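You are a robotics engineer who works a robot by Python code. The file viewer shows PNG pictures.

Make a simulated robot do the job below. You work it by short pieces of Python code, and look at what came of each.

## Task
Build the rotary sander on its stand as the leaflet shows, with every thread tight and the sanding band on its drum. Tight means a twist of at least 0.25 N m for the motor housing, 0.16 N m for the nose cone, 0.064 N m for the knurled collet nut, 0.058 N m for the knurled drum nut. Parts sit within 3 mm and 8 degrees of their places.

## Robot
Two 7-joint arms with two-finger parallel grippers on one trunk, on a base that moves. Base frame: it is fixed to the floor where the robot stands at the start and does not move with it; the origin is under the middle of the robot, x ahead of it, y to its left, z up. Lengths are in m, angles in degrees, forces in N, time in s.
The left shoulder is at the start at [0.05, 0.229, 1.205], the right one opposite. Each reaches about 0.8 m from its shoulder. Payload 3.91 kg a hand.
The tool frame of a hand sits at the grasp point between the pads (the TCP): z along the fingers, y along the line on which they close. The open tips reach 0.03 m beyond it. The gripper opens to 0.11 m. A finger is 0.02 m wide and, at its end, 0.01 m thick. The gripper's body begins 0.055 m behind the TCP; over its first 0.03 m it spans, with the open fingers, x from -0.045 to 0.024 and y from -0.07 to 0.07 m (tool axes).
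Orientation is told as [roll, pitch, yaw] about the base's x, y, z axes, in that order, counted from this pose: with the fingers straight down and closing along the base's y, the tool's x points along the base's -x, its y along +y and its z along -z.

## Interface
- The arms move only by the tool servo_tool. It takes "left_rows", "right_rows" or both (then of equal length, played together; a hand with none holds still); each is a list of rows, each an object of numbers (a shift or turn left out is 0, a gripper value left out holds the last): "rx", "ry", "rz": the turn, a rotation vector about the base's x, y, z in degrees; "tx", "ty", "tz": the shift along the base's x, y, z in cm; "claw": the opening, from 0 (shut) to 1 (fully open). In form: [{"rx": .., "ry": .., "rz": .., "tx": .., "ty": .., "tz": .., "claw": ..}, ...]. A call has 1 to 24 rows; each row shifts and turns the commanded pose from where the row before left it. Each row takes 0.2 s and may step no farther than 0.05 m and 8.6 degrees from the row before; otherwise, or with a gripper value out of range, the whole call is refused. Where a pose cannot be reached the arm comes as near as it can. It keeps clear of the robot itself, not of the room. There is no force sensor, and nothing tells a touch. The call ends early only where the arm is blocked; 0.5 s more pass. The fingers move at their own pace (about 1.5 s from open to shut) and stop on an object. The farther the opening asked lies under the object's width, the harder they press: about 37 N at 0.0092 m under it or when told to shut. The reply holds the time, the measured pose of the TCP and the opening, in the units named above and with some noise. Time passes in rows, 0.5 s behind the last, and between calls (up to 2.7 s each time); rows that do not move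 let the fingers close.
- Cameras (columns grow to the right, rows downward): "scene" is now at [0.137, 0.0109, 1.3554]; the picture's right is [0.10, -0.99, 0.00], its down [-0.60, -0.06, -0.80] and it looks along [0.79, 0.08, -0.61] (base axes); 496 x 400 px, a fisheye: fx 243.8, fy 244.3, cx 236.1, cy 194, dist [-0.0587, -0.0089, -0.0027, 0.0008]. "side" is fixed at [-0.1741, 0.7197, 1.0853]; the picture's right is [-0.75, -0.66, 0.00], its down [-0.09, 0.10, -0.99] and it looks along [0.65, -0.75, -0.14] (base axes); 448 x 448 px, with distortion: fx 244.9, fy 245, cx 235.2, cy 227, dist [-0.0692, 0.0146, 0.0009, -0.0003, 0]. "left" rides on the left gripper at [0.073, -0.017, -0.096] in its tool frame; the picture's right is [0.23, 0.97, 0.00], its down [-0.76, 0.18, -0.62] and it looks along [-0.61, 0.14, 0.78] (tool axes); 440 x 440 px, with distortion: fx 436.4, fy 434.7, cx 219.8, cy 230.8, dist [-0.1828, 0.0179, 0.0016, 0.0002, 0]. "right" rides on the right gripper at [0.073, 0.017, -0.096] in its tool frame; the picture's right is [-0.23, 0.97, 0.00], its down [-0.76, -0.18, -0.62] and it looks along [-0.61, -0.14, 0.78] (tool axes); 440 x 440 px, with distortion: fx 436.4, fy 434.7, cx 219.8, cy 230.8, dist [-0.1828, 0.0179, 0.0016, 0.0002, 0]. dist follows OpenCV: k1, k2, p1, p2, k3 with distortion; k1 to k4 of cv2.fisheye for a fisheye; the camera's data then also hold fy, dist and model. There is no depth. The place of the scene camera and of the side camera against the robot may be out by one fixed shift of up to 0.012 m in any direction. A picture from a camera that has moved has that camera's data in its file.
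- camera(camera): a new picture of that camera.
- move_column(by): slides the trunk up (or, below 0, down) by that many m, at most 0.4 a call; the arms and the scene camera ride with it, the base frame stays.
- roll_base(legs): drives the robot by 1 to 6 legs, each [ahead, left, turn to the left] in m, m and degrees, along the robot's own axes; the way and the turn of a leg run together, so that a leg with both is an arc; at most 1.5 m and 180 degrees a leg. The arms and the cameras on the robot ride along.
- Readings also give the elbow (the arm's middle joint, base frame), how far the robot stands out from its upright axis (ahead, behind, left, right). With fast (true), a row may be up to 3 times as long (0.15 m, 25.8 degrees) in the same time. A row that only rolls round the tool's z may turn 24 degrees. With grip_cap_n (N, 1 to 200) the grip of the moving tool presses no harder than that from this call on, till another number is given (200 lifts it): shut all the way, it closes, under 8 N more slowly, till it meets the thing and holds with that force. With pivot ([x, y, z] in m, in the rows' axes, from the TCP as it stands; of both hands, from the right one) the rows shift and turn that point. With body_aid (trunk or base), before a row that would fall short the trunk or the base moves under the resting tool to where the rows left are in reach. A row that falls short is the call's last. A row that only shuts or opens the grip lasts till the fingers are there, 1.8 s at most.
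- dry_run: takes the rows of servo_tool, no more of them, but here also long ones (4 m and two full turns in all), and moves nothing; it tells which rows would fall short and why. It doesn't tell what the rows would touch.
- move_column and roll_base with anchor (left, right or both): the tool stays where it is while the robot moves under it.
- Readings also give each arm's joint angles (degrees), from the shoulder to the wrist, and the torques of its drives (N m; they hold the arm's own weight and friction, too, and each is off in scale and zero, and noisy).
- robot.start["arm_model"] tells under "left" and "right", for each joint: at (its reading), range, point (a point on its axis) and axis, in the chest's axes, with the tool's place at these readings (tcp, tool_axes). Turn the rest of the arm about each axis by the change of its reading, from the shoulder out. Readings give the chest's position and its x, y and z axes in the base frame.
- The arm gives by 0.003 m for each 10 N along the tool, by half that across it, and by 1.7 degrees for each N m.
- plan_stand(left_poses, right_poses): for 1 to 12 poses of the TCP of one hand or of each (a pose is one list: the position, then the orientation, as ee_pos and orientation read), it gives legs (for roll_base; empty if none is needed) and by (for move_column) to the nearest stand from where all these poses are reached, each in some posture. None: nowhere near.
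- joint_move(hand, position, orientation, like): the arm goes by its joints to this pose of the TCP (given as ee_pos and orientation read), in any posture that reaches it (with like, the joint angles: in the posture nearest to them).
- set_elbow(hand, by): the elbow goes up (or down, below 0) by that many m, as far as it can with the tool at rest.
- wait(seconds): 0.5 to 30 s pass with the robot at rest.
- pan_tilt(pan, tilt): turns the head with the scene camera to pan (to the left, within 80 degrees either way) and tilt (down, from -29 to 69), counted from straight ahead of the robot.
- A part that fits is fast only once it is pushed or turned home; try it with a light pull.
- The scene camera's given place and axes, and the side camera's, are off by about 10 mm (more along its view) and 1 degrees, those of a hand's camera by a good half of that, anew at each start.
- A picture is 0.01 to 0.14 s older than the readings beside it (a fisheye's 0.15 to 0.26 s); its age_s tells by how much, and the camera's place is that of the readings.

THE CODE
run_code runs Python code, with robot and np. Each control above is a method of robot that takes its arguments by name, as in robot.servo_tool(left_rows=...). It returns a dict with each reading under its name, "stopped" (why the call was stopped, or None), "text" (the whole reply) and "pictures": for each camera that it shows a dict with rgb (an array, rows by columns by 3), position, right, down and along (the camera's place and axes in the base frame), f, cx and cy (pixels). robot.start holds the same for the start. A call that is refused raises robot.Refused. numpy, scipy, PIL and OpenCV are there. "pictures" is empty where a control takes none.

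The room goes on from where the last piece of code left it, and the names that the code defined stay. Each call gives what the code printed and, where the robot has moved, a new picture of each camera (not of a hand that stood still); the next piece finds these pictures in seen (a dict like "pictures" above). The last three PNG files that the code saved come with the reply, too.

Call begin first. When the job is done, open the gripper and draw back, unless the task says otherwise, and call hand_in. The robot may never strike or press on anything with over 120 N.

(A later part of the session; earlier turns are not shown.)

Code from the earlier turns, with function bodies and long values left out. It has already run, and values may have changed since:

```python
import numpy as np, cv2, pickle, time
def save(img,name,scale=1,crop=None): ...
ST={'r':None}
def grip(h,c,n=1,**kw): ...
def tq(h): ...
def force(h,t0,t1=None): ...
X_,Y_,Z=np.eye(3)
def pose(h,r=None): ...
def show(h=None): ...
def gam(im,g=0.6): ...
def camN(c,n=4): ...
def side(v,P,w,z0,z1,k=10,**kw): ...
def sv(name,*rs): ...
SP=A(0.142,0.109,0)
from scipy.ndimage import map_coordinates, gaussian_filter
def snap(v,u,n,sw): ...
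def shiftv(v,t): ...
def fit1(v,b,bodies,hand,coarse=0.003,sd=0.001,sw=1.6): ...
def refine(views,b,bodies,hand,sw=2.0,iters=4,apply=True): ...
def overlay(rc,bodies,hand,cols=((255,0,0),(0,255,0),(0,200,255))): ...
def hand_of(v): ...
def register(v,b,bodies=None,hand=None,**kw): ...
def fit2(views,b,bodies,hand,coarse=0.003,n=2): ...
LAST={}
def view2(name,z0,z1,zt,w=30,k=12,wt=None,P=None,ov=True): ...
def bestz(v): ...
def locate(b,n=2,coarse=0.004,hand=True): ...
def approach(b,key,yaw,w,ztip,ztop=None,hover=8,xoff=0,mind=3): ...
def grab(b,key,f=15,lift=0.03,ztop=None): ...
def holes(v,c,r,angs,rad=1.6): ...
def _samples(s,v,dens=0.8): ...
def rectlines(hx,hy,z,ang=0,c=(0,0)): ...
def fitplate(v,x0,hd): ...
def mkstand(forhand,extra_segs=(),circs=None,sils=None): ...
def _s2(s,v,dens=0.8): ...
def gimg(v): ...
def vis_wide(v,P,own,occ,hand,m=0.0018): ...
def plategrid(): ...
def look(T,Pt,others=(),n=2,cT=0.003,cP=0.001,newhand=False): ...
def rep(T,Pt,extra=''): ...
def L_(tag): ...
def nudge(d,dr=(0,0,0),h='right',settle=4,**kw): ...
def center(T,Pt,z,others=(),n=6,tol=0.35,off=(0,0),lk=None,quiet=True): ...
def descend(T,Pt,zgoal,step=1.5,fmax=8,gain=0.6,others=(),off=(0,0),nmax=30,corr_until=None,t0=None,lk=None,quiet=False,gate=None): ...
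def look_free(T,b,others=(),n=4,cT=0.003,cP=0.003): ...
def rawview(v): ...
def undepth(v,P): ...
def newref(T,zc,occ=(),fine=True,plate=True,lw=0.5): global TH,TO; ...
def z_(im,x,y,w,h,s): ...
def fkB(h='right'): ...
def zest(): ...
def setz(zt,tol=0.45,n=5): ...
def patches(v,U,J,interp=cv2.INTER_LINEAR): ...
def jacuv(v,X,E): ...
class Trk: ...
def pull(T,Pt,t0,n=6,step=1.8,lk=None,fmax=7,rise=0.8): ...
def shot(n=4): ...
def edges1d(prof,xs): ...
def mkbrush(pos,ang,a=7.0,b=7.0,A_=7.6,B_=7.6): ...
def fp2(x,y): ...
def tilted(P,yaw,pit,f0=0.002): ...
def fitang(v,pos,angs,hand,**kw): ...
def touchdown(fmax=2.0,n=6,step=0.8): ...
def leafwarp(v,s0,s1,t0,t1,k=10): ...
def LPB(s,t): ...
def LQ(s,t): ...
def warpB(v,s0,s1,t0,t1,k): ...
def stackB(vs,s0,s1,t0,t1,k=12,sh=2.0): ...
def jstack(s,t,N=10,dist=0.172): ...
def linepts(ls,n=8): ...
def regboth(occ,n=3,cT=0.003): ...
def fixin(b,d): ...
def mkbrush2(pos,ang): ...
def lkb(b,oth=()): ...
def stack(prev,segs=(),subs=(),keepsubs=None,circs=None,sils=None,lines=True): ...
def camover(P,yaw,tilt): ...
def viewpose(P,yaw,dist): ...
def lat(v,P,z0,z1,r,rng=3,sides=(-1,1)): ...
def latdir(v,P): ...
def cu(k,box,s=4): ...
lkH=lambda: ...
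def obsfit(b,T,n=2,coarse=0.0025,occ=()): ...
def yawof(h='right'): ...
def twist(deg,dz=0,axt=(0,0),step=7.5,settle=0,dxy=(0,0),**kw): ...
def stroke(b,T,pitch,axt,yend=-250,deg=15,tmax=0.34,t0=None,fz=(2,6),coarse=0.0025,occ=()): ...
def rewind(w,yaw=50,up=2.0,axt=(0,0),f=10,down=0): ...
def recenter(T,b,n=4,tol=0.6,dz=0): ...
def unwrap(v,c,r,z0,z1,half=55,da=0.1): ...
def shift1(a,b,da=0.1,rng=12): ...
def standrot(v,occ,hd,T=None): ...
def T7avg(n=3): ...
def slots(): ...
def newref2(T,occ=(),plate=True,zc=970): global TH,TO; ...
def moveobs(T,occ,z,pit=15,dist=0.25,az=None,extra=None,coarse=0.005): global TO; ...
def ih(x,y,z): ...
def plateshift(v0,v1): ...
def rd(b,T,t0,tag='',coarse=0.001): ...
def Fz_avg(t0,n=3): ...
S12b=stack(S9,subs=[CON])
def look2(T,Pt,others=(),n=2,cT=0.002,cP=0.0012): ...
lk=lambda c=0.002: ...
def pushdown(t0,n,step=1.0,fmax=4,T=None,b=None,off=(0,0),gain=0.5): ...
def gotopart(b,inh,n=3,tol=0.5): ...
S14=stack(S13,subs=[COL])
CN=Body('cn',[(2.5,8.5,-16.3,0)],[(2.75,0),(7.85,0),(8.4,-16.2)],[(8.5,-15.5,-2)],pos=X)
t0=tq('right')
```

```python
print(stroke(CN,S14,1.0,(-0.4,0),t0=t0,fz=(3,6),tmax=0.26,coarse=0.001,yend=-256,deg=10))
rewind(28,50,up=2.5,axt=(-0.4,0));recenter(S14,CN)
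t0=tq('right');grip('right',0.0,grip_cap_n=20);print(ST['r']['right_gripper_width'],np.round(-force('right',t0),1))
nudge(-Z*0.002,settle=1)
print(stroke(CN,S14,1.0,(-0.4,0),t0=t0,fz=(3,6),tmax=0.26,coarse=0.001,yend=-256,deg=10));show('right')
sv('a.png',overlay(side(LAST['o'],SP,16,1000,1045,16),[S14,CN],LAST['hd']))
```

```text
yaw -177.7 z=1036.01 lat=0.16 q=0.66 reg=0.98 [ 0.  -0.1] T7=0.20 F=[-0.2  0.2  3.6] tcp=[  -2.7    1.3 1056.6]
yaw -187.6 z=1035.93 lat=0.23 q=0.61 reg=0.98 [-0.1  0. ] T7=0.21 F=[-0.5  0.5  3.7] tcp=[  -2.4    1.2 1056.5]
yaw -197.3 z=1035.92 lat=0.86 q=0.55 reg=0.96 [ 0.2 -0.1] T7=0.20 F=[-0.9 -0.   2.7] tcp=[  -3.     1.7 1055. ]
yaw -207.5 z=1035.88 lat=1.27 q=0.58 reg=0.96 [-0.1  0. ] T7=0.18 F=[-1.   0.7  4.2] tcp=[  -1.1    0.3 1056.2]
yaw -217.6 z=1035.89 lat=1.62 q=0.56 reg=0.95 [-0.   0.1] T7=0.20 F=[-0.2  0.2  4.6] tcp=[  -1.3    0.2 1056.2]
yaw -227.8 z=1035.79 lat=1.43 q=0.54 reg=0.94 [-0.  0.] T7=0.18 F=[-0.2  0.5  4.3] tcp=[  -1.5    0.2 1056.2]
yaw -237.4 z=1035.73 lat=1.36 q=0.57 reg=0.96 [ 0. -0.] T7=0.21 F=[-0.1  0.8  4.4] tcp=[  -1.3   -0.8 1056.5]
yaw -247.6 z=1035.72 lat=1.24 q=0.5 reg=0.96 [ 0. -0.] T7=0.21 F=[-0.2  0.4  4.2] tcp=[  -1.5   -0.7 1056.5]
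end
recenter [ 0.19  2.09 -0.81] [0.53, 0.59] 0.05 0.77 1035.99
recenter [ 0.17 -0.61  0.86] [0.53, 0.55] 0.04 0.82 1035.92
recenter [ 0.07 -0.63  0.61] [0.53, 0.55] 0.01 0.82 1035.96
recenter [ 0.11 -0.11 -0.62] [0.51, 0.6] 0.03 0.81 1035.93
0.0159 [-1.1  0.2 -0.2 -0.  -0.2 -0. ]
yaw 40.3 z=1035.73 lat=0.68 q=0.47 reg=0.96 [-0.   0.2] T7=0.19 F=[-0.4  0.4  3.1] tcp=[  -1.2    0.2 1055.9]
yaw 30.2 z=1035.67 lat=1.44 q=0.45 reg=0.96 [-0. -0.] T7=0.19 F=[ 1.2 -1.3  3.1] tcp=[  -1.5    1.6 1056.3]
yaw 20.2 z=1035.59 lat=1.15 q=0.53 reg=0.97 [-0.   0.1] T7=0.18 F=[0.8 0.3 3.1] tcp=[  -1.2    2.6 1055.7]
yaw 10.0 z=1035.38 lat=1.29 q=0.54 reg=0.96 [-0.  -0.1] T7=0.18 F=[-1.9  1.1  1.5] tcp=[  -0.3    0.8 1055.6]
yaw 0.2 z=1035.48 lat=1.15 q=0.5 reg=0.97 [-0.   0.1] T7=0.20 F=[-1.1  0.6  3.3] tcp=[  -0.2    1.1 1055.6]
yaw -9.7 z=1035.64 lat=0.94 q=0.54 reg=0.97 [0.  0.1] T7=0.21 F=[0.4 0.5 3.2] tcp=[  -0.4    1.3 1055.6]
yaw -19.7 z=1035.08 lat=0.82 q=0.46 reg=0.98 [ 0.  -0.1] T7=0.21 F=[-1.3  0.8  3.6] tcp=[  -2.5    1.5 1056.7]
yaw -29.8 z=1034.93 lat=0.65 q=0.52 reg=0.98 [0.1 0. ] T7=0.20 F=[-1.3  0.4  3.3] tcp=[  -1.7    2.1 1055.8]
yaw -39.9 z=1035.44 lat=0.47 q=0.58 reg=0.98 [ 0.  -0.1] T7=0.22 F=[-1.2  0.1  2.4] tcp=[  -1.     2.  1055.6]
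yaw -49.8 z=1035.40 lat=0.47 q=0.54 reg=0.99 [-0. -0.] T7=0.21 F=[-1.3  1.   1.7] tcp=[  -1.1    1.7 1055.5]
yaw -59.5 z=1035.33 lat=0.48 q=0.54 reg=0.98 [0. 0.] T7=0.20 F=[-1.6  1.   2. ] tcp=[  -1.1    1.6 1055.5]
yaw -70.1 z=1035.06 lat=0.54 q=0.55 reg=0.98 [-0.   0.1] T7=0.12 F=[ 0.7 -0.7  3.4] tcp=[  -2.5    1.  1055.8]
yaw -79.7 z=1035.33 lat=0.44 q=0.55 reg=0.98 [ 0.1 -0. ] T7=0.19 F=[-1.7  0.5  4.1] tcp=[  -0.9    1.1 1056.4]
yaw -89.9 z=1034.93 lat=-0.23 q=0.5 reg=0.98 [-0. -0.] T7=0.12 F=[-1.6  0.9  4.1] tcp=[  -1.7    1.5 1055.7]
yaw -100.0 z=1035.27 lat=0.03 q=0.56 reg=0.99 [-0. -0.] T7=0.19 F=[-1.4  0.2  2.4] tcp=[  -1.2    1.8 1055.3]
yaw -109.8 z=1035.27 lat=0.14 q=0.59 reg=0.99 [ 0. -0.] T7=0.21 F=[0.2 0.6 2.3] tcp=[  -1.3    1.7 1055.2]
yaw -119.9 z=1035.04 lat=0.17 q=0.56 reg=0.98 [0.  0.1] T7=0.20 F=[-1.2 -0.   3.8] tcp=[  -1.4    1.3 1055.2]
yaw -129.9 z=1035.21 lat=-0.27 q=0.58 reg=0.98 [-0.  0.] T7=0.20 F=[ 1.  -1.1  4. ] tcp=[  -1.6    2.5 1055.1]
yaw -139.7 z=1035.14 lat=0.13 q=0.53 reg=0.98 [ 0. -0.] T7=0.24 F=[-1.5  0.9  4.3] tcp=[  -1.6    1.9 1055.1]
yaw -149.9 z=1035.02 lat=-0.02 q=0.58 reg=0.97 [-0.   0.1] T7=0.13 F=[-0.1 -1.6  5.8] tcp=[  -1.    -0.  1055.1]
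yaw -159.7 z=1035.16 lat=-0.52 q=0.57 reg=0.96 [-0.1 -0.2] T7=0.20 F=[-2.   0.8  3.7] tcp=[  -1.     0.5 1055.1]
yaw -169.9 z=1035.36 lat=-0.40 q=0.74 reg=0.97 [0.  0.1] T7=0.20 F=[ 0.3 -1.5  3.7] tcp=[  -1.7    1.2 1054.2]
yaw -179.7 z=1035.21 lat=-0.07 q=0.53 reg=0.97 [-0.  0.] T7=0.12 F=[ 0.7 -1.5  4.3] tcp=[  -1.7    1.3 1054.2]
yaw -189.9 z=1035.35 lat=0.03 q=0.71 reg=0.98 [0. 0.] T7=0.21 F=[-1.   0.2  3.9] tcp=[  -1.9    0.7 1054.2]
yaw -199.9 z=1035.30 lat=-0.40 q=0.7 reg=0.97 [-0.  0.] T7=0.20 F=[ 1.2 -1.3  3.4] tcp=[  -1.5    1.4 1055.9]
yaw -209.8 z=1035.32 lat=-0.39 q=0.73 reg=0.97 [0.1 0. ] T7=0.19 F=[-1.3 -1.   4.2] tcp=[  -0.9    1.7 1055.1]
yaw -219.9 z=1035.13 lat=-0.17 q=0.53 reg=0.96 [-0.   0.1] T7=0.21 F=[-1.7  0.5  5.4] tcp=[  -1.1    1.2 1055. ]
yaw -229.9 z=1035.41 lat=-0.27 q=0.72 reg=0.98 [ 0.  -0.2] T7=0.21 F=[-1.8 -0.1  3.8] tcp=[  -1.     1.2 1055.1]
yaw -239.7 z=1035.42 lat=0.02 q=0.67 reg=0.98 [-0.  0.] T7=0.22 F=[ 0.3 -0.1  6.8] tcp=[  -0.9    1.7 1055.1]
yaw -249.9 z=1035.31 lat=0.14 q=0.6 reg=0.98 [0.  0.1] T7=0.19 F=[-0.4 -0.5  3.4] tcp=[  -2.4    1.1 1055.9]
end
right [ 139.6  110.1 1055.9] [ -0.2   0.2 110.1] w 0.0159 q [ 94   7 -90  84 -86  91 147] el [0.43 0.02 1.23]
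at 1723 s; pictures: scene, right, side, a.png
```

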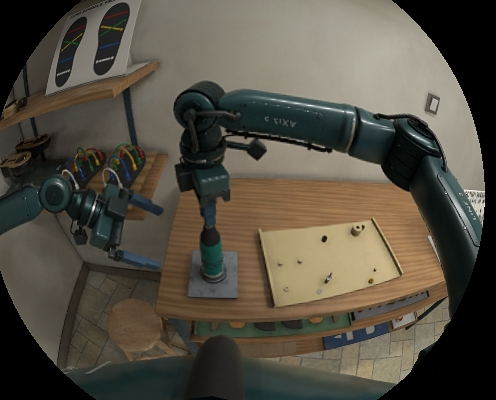

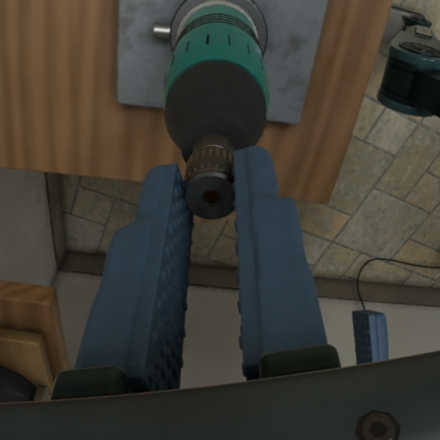

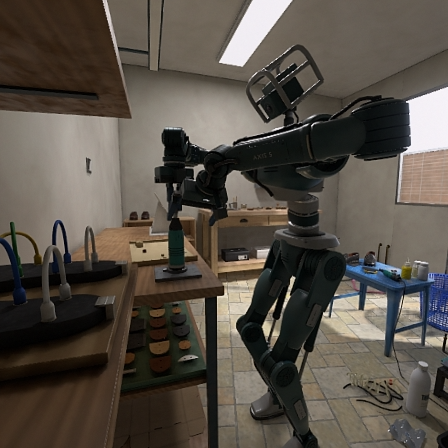

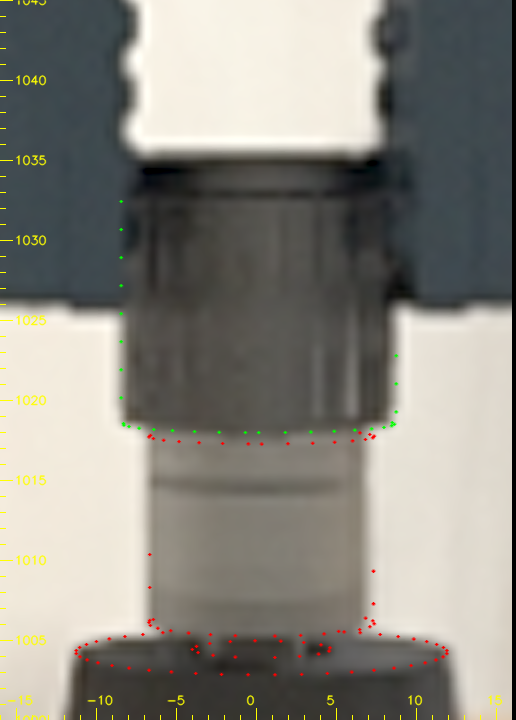

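```python
obsfit(CN,S14,n=8,coarse=0.001);c0=unwrap(LAST['o'],CN.pos,8.45,1019.5,1025,half=50,da=0.2);h0=camN('right',6);ims=[side(LAST['o'],CN.pos,10,1012,1030,18,grid=0)]
y0=yawof()
for i in range(3):
    twist(4,0,axt=(-0.4,0));T7=tq('right')[6];obsfit(CN,S14,n=8,coarse=0.001);c1=unwrap(LAST['o'],CN.pos,8.45,1019.5,1025,half=50,da=0.2)
    print(round(y0-yawof(),1),shift1(c0,c1,da=0.2,rng=6.5),T7);c0=c1;ims.append(side(LAST['o'],CN.pos,10,1012,1030,18,grid=0))
h1=camN('right',6)
sv('a.png',*ims)
sv('b.png',*[cv2.resize(gam(np.clip(v['rgb'][130:230,170:250]*2.2,0,255)),None,fx=7,fy=7,interpolation=cv2.INTER_CUBIC) for v in(h0,h1)])
```

```text
3.7 (3.6, np.float32(0.31)) 0.19
8.1 (3.0, np.float32(0.3)) 0.2
11.8 (3.6, np.float32(0.74)) 0.19
at 1724 s; pictures: scene, right, side, a.png, b.png
```

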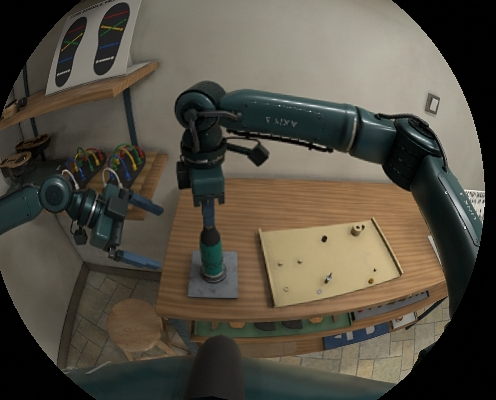

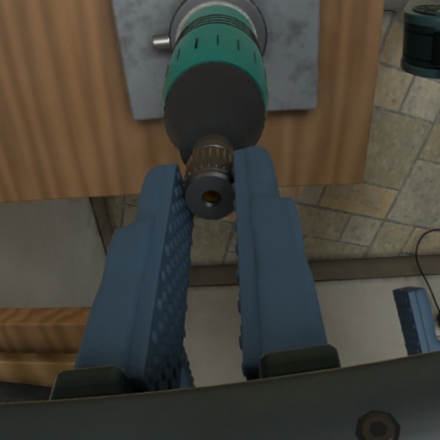

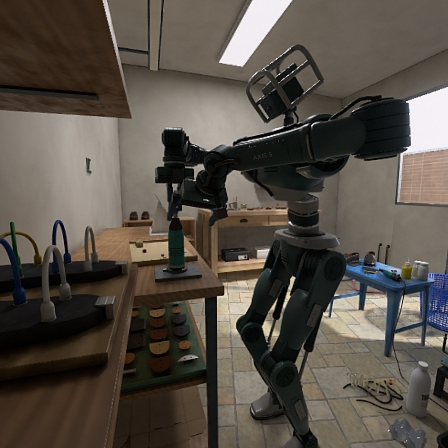

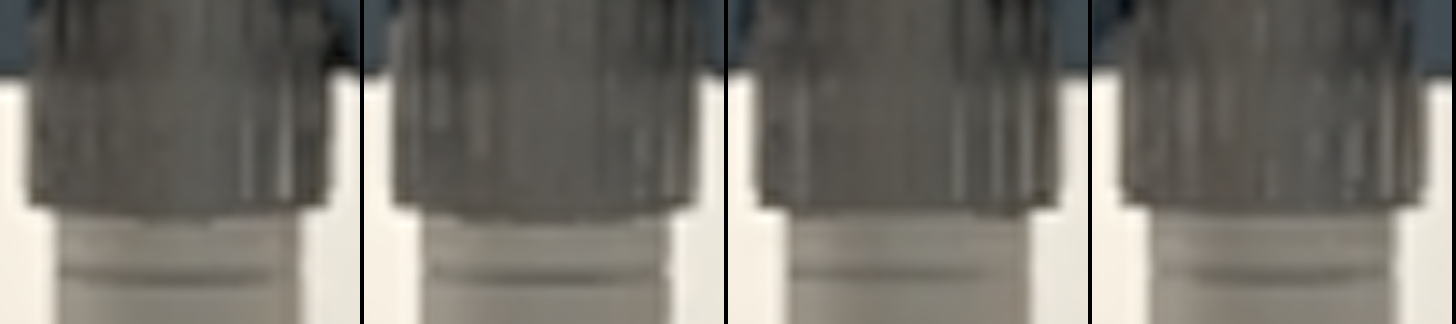

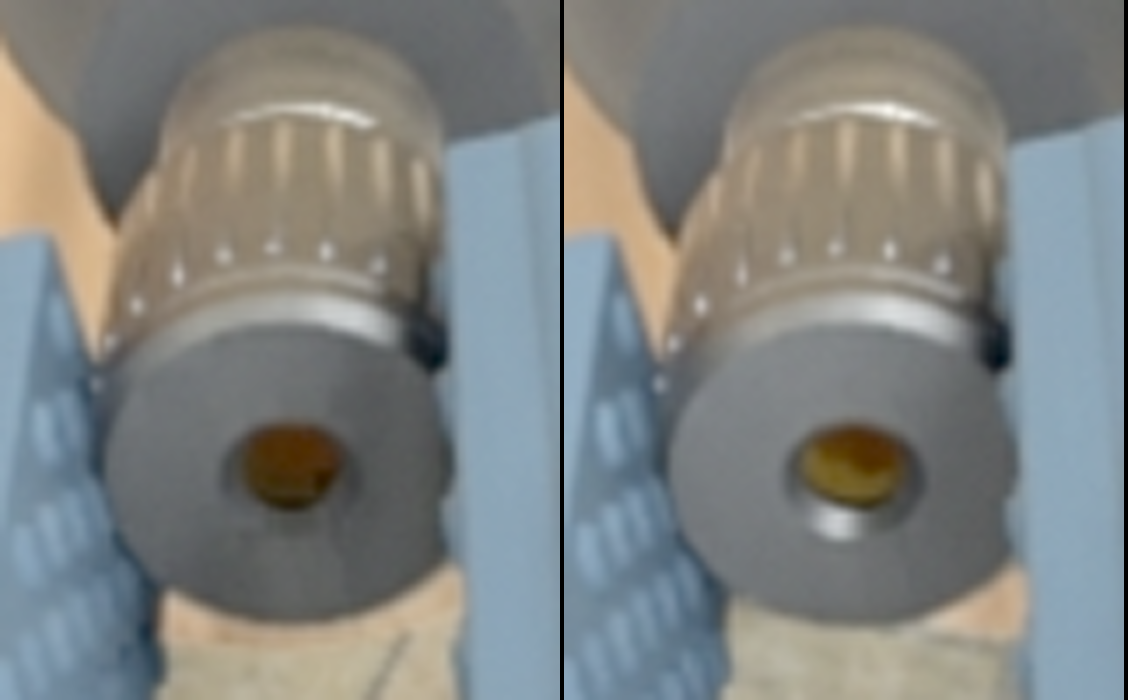

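```python
rewind(28,50,up=2.5,axt=(-0.4,0));CN.inhand=ih(-0.3,0,19.8);recenter(S14,CN)
t0=tq('right');grip('right',0.0,grip_cap_n=20)
def ztop(v,x0=-3,x1=3,z0=1030,z1=1050,P=None):
    rc=side(v,CN.pos if P is None else P,8,z0,z1,10,grid=0);g=np.abs(gaussian_filter(rc.raw.mean(2)[:,int((x0+8)*10):int((x1+8)*10)].mean(1),2,order=1));return z1-g.argmax()/10
out=[]
for i in range(11):
    nudge(Z*0.001,settle=1);F=Fz_avg(t0,2);z,l,q,rg=obsfit(CN,S14,n=2,coarse=0.0016);print(f'{i} F={np.round(F,1)} z={z:.2f} lat={l:.2f} q={q} tcpz={pose("right")[0][2]*1000:.1f}')
    if F[2]<-4 or z>1039.3: break
sv('a.png',overlay(side(LAST['o'],SP,16,998,1048,16),[S12b,CN],LAST['hd']))
```

```text
recenter [ 0.61  1.14 -0.94] [0.55, 0.68] 0.08 0.81 1035.38
recenter [-0.96 -0.16  0.16] [0.52, 0.66] 0.03 0.81 1035.36
recenter [-0.83 -0.16  0.23] [0.53, 0.66] 0.0 0.81 1035.33
recenter [ 0.29 -0.25  0.35] [0.55, 0.66] 0.07 0.82 1035.35
0 F=[ 0.6  0.1 -1.9] z=1036.67 lat=-0.28 q=0.66 tcpz=1056.0
1 F=[ 1.3 -0.4 -2. ] z=1036.86 lat=-0.26 q=0.56 tcpz=1055.5
2 F=[ 1.2 -0.2 -1.8] z=1038.39 lat=-0.29 q=0.69 tcpz=1058.8
3 F=[ 0.5 -0.8 -1.9] z=1039.83 lat=-0.18 q=0.75 tcpz=1058.6
at 1743 s; pictures: scene, right, side, a.png
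```

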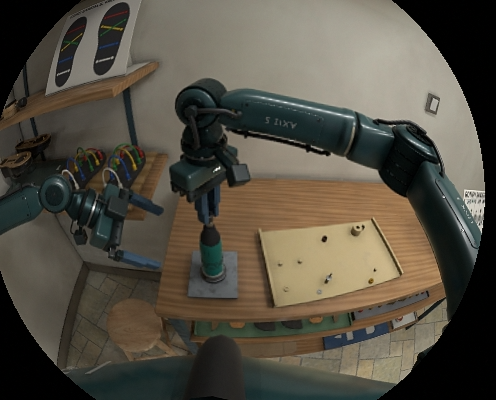

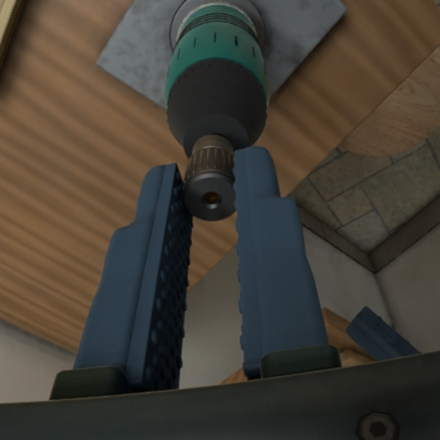

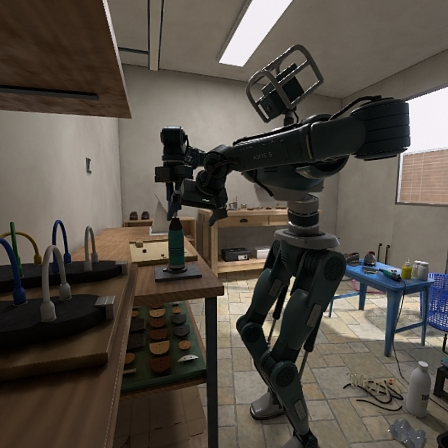

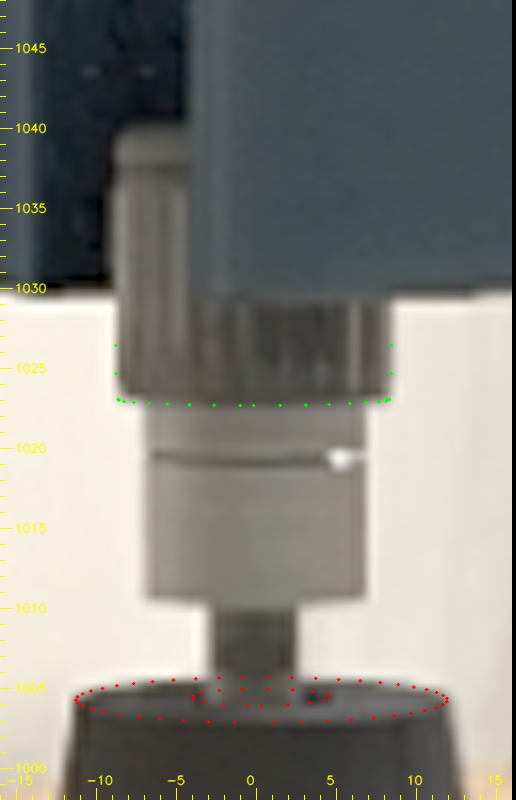

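```python
n=4
for i in range(6):
    nudge(Z*0.0009,settle=1);n+=0.9;F=Fz_avg(t0,2);z,l,q,rg=obsfit(CN,S14,n=2,coarse=0.0016);print(f'{i} F={np.round(F,1)} z={z:.2f} lat={l:.2f} q={q} tcpz={pose("right")[0][2]*1000:.1f}')
    if F[2]<-3.2 or z>1043.3: break
a=side(LAST['o'],SP,16,998,1048,16)
for i in range(14):
    nudge(-Z*0.001,settle=1);F=Fz_avg(t0,1);z,l,q,rg=obsfit(CN,S14,n=2,coarse=0.0016);print(f'dn {i} F={np.round(F,1)} z={z:.2f} lat={l:.2f} q={q}')
    if F[2]>0.8: break
sv('a.png',a,side(LAST['o'],SP,16,998,1048,16))
```

```text
0 F=[ 0.3  0.  -2. ] z=1039.98 lat=-0.49 q=0.57 tcpz=1059.6
1 F=[ 0.5 -0.7 -3.7] z=1040.95 lat=-0.49 q=0.71 tcpz=1061.3
dn 0 F=[ 1.5 -0.2 -1.5] z=1040.43 lat=-0.41 q=0.66
dn 1 F=[ 0.9 -0.3 -1.9] z=1039.39 lat=-0.34 q=0.71
dn 2 F=[ 0.5 -0.7 -2.3] z=1037.54 lat=-0.35 q=0.53
dn 3 F=[ 0.8 -0.7 -2. ] z=1037.82 lat=-0.44 q=0.72
dn 4 F=[ 0.1 -0.3 -1.6] z=1035.82 lat=-0.48 q=0.48
dn 5 F=[-0.3  0.2 -1.6] z=1035.28 lat=-0.40 q=0.63
dn 6 F=[ 0.5 -0.2 -0.3] z=1035.31 lat=-0.34 q=0.67
dn 7 F=[ 1.2 -0.3  3.2] z=1035.28 lat=-0.39 q=0.74
at 1752 s; pictures: scene, right, side, a.png
```

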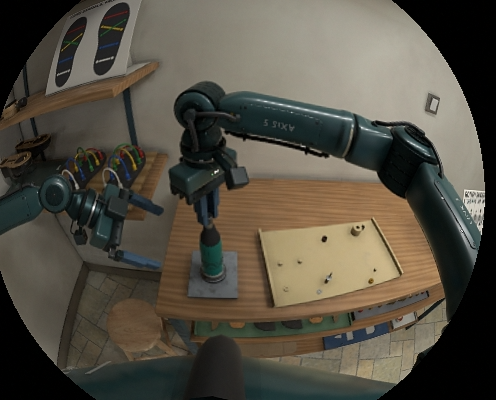

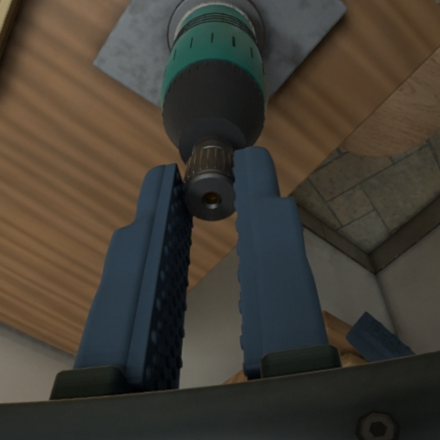

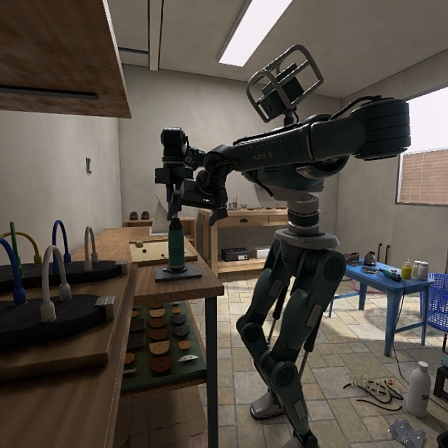

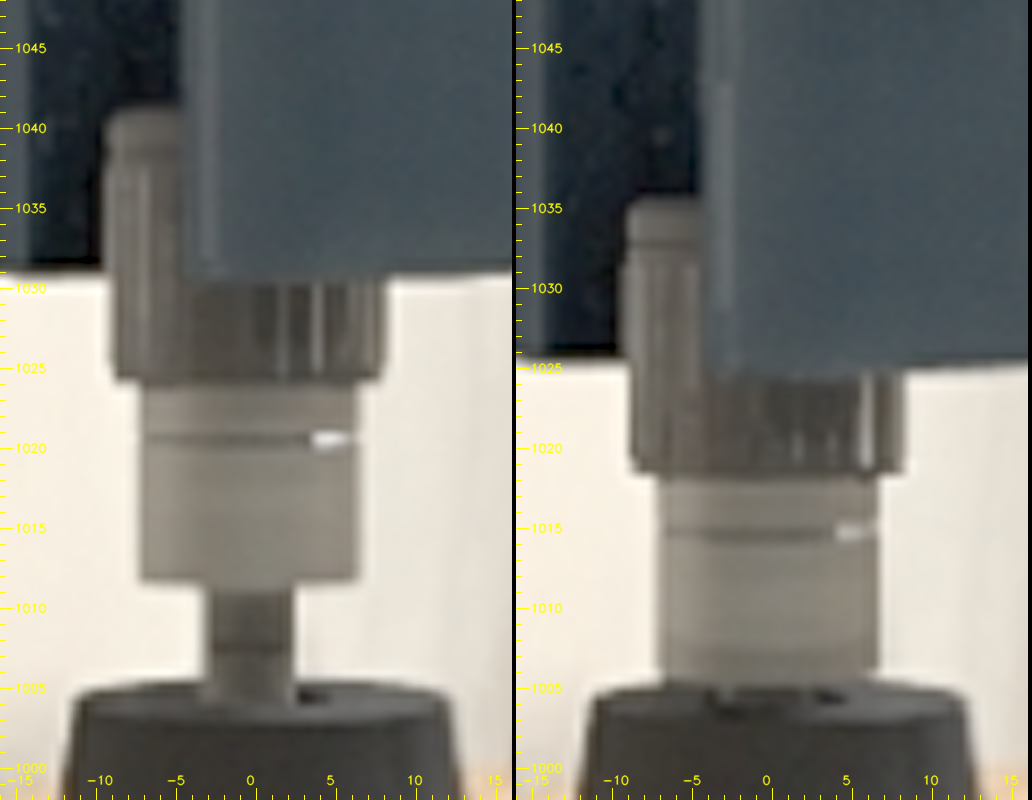

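```python
grip('right',0.0,grip_cap_n=200)
def setF(Ft,t0,k=1.6,n=6,tol=1.2,mx=3.0):
    for i in range(n):
        F=-force('right',t0)[2];e=Ft-F
        if abs(e)<tol: break
        nudge(-Z*np.clip(e/k,-mx,mx)/1000,settle=1)
    return -force('right',t0)[2]
def dragtest(n=5,deg=8):
    T=[];F=[]
    for i in range(n):
        twist(deg,0,axt=(-0.3,0),step=8.3);T.append(float(tq('right')[6]));F.append(round(float(-force('right',t0)[2]),1))
    z,l,q,rg=obsfit(CN,S14,n=2,coarse=0.001)
    print('T7',T,'Fz',F,f'yaw {yawof():.0f} z={z:.2f} tcpz={pose("right")[0][2]*1000:.1f}')
print(setF(2,t0));dragtest()
print(setF(8,t0));dragtest()
print(setF(14,t0));dragtest()
print(setF(2,t0))
```

```text
1.5682476389846018
T7 [0.17, 0.19, 0.21, 0.21, 0.19] Fz [2.2, 0.1, 2.7, 2.4, 2.0] yaw 10 z=1035.27 tcpz=1054.5
7.209351499532583
T7 [0.22, 0.21, 0.19, 0.19, 0.24] Fz [7.2, 7.0, 8.6, 9.3, 9.2] yaw -30 z=1035.11 tcpz=1054.8
14.981132812219684
T7 [0.19, 0.19, 0.22, 0.17, 0.23] Fz [12.2, 12.0, 12.6, 12.4, 11.7] yaw -70 z=1035.10 tcpz=1054.8
2.7542275706524073
at 1764 s; pictures: scene, right, side
```

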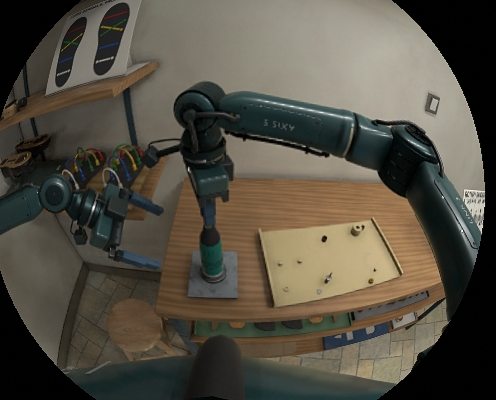

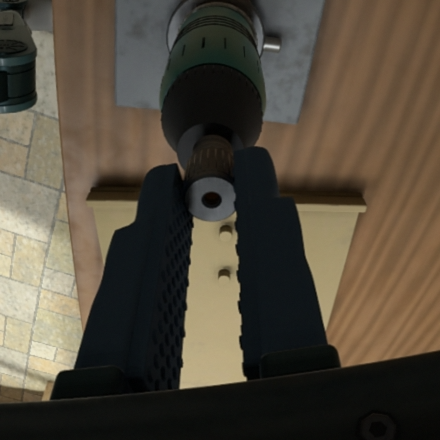

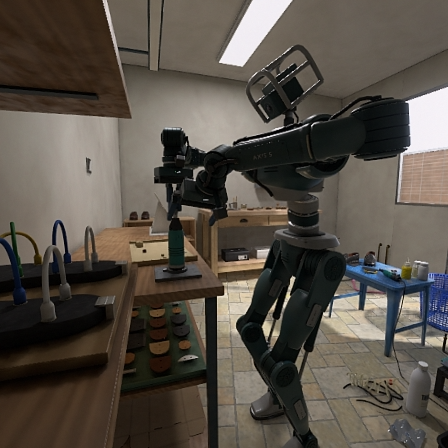

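```python
import glob
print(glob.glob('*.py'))
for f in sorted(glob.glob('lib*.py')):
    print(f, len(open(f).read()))
show()
print(ST['r']['text'][:3000])
```

```text
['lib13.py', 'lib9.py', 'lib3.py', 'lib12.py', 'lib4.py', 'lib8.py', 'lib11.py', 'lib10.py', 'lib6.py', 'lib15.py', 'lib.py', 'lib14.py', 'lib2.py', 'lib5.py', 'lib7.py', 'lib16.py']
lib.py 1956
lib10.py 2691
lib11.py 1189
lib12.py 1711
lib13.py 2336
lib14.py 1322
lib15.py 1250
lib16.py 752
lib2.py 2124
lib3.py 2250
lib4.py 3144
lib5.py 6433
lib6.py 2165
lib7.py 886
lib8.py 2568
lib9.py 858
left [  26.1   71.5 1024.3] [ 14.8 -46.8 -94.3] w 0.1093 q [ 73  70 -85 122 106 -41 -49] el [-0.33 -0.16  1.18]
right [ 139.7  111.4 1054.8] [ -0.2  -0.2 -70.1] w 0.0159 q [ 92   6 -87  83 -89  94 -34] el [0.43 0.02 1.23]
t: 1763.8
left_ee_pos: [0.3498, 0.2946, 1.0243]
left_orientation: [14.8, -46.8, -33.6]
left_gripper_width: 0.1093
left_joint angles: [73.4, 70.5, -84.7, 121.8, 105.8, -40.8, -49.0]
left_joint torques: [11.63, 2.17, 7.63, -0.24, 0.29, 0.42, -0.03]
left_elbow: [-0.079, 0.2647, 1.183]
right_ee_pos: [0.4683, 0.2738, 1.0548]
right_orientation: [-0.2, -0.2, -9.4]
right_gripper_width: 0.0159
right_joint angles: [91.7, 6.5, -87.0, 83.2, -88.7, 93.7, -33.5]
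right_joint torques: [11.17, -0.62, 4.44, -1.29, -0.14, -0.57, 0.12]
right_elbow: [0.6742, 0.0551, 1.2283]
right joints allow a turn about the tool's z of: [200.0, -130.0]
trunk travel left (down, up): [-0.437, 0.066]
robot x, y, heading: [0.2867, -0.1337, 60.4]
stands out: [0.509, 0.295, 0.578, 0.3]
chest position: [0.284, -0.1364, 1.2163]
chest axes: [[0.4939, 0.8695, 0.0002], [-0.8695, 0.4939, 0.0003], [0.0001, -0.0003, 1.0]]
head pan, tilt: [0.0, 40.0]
at 1764 s; pictures: none, as the robot has not moved
```

```python
save(np.hstack([cu((2,0),(0,0,440,440),2),cu((2,1),(0,0,440,440),2)]),'a.png')
save(np.hstack([cu((2,2),(0,0,440,440),2),cu((2,3),(0,0,440,440),2)]),'b.png')
save(np.hstack([cu((1,2),(0,0,440,440),2),cu((1,3),(0,0,440,440),2)]),'r0.png')
```

```text
at 1764 s; pictures: a.png, b.png, r0.png
```

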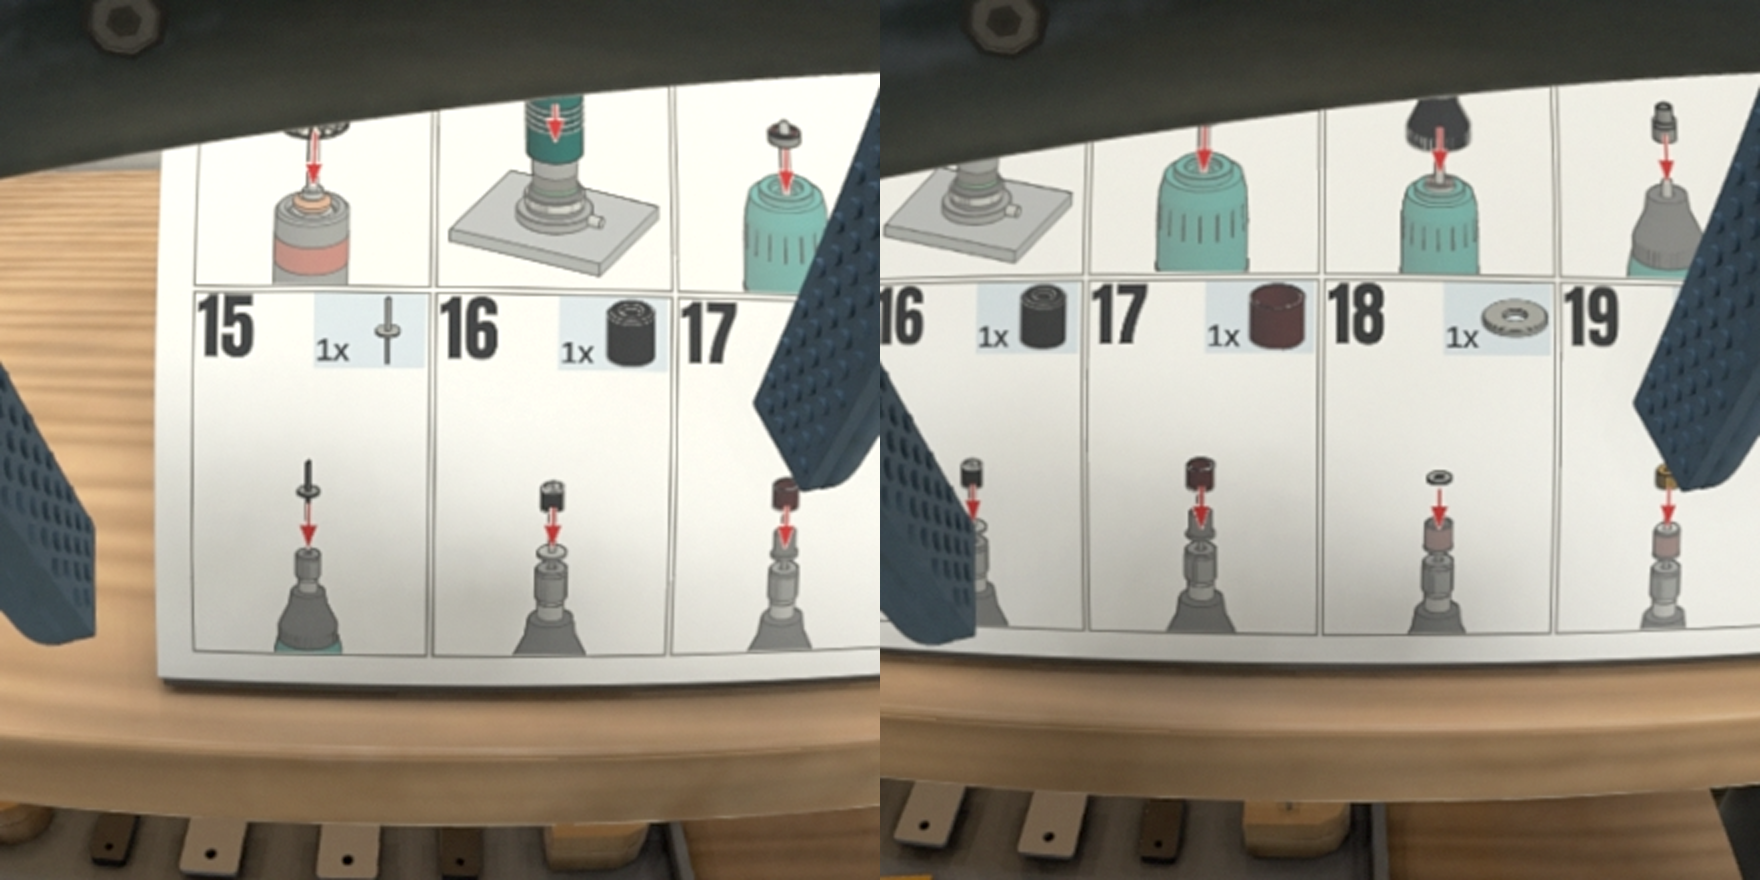

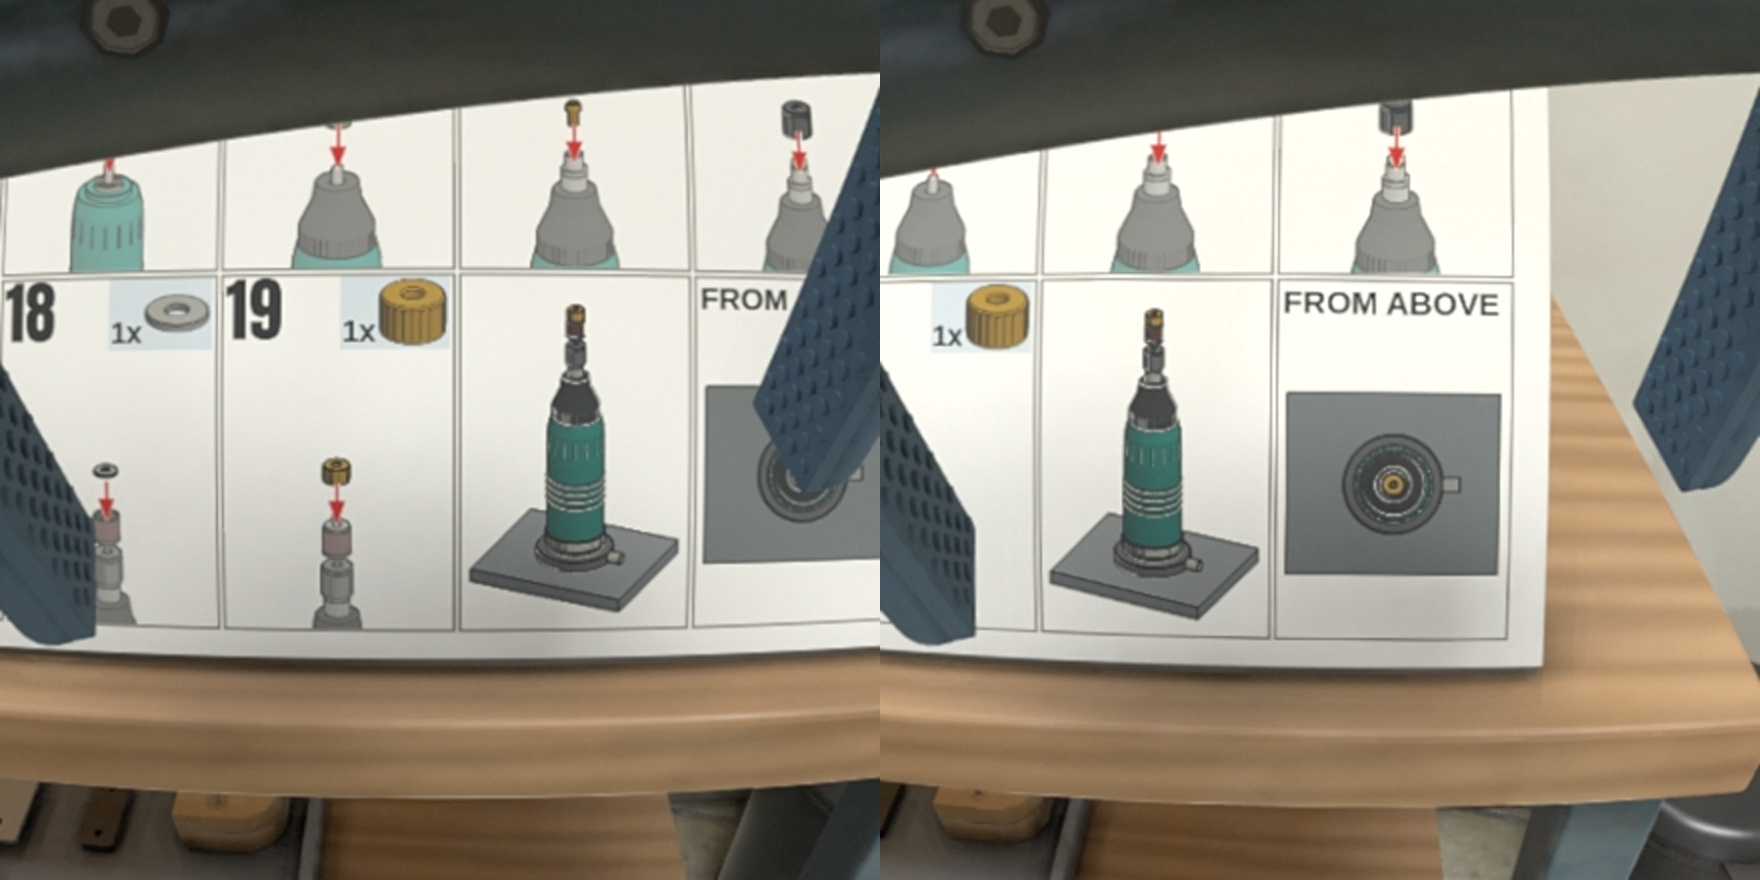

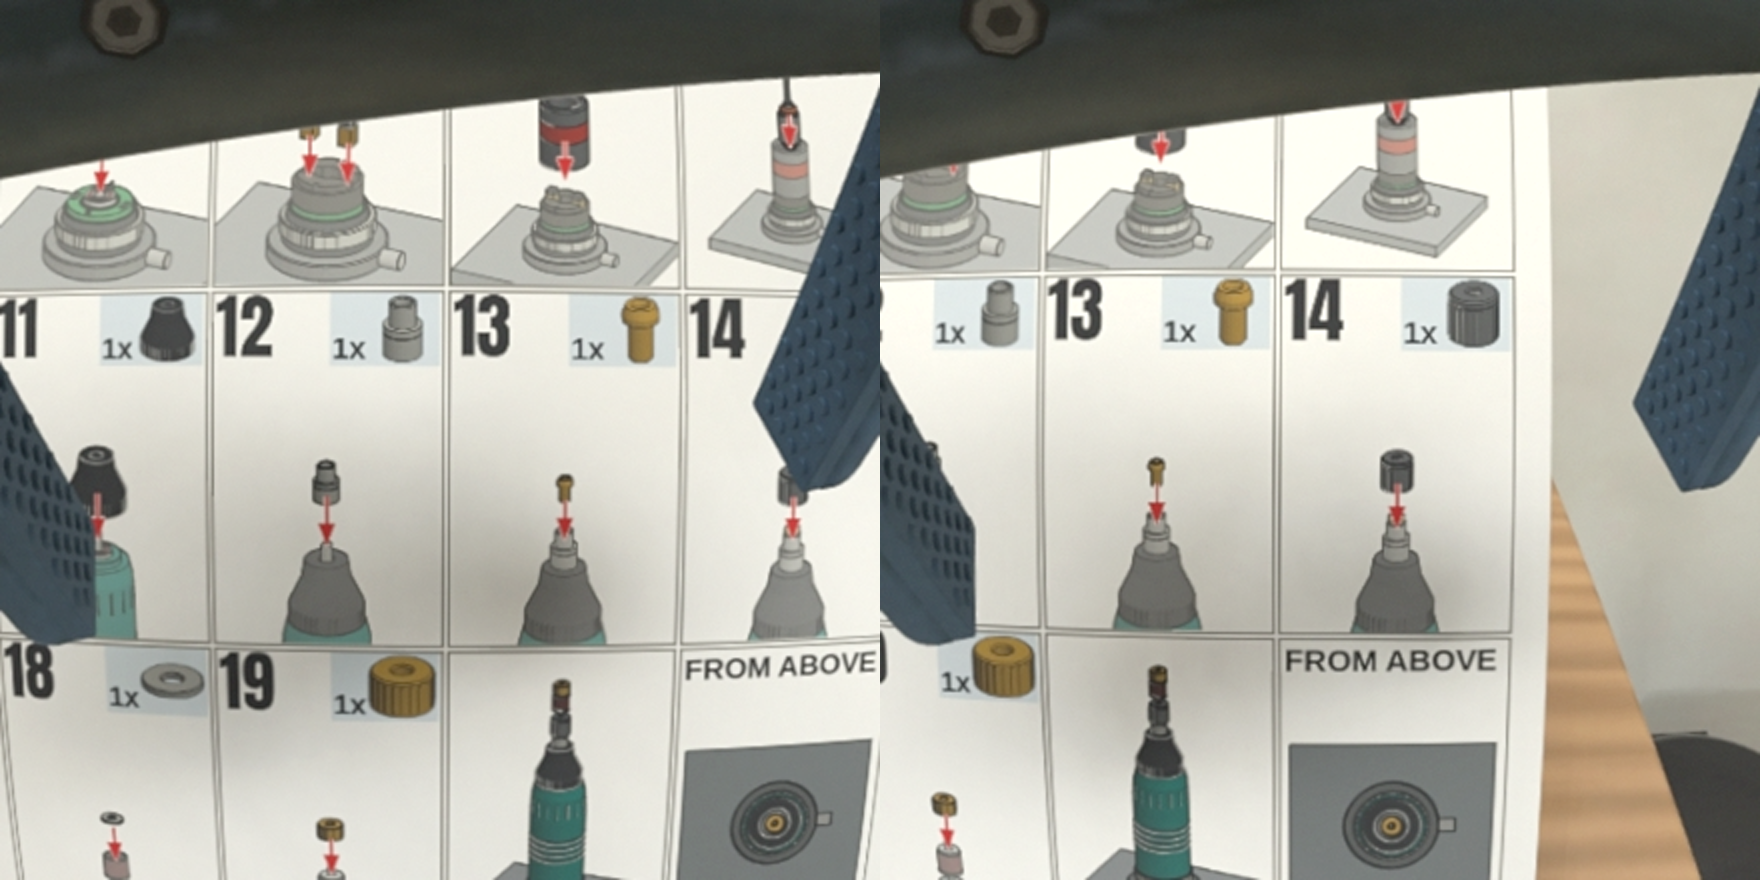

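```python
print('F',Fz_avg(t0,3))
print(dragtest(5,8))
show('right')
nudge(Z*0.004);print('F',Fz_avg(t0,2),pose('right')[0][2])
nudge(Z*0.003);print('F',Fz_avg(t0,2),pose('right')[0][2])
nudge(Z*0.002);print('F',Fz_avg(t0,2),pose('right')[0][2])
o=camN('left',3);sv('a.png',side(o,SP,25,985,1045,10))
```

```text
F [ 3.7884 -1.7559  2.4118]
T7 [0.2, 0.18, 0.21, 0.2, 0.21] Fz [2.1, 1.5, 4.6, 3.5, 2.0] yaw -110 z=1035.30 tcpz=1054.7
None
right [ 139.8  111.5 1054.7] [   0.1   -0.3 -109.9] w 0.0159 q [ 92   7 -87  84 -88  93   7] el [0.43 0.02 1.23]
F [ 2.9907 -1.3481 -2.0032] 1.0573
F [ 1.4644 -0.8064 -1.5691] 1.0592
F [ 1.1191 -0.4375 -3.4319] 1.061
at 1772 s; pictures: scene, right, side, a.png
```

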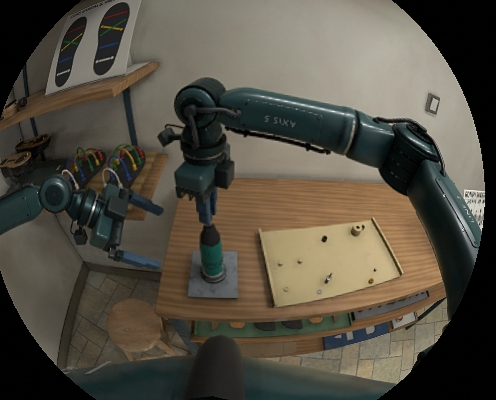

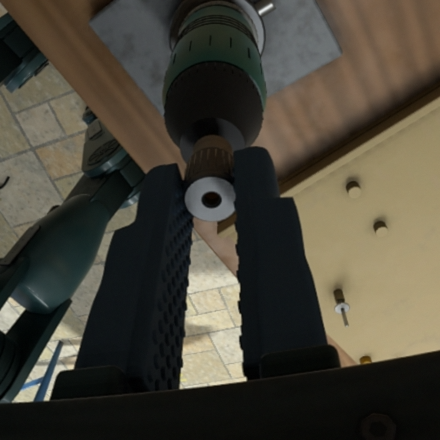

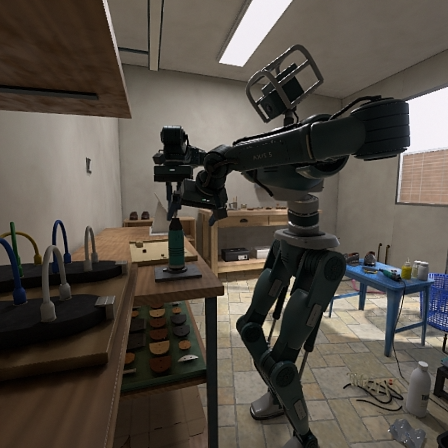

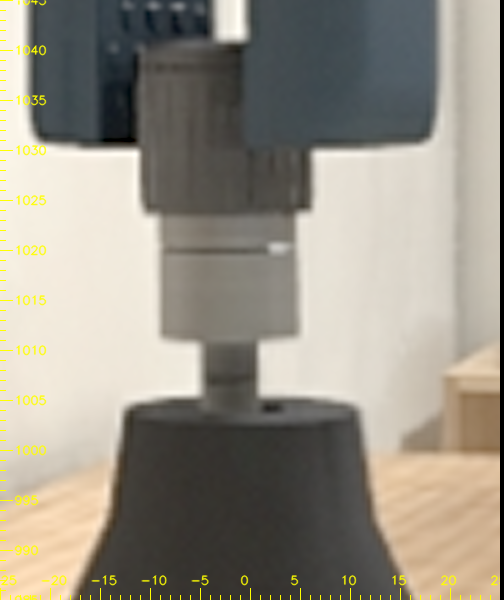

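```python
for i in range(4):
    nudge(Z*0.001);f=Fz_avg(t0,2);print('F',f,pose('right')[0][2])
    if f[2]<-9: break
print(dragtest(5,8))
o=camN('left',3);sv('a.png',side(o,SP,25,985,1045,10))
```

```text
F [ 1.5494 -0.2771 -7.2456] 1.0611
F [ 0.4102 -0.2203 -0.1018] 1.0647
F [ 0.9255 -0.3424 -0.1878] 1.0658
F [ 0.2959 -0.3083 -0.4061] 1.0672
T7 [0.15, 0.19, 0.14, 0.19, 0.16] Fz [-0.5, -0.6, -1.4, -0.8, -1.0] yaw -150 z=1035.50 tcpz=1067.4
None
at 1782 s; pictures: scene, right, side, a.png
```

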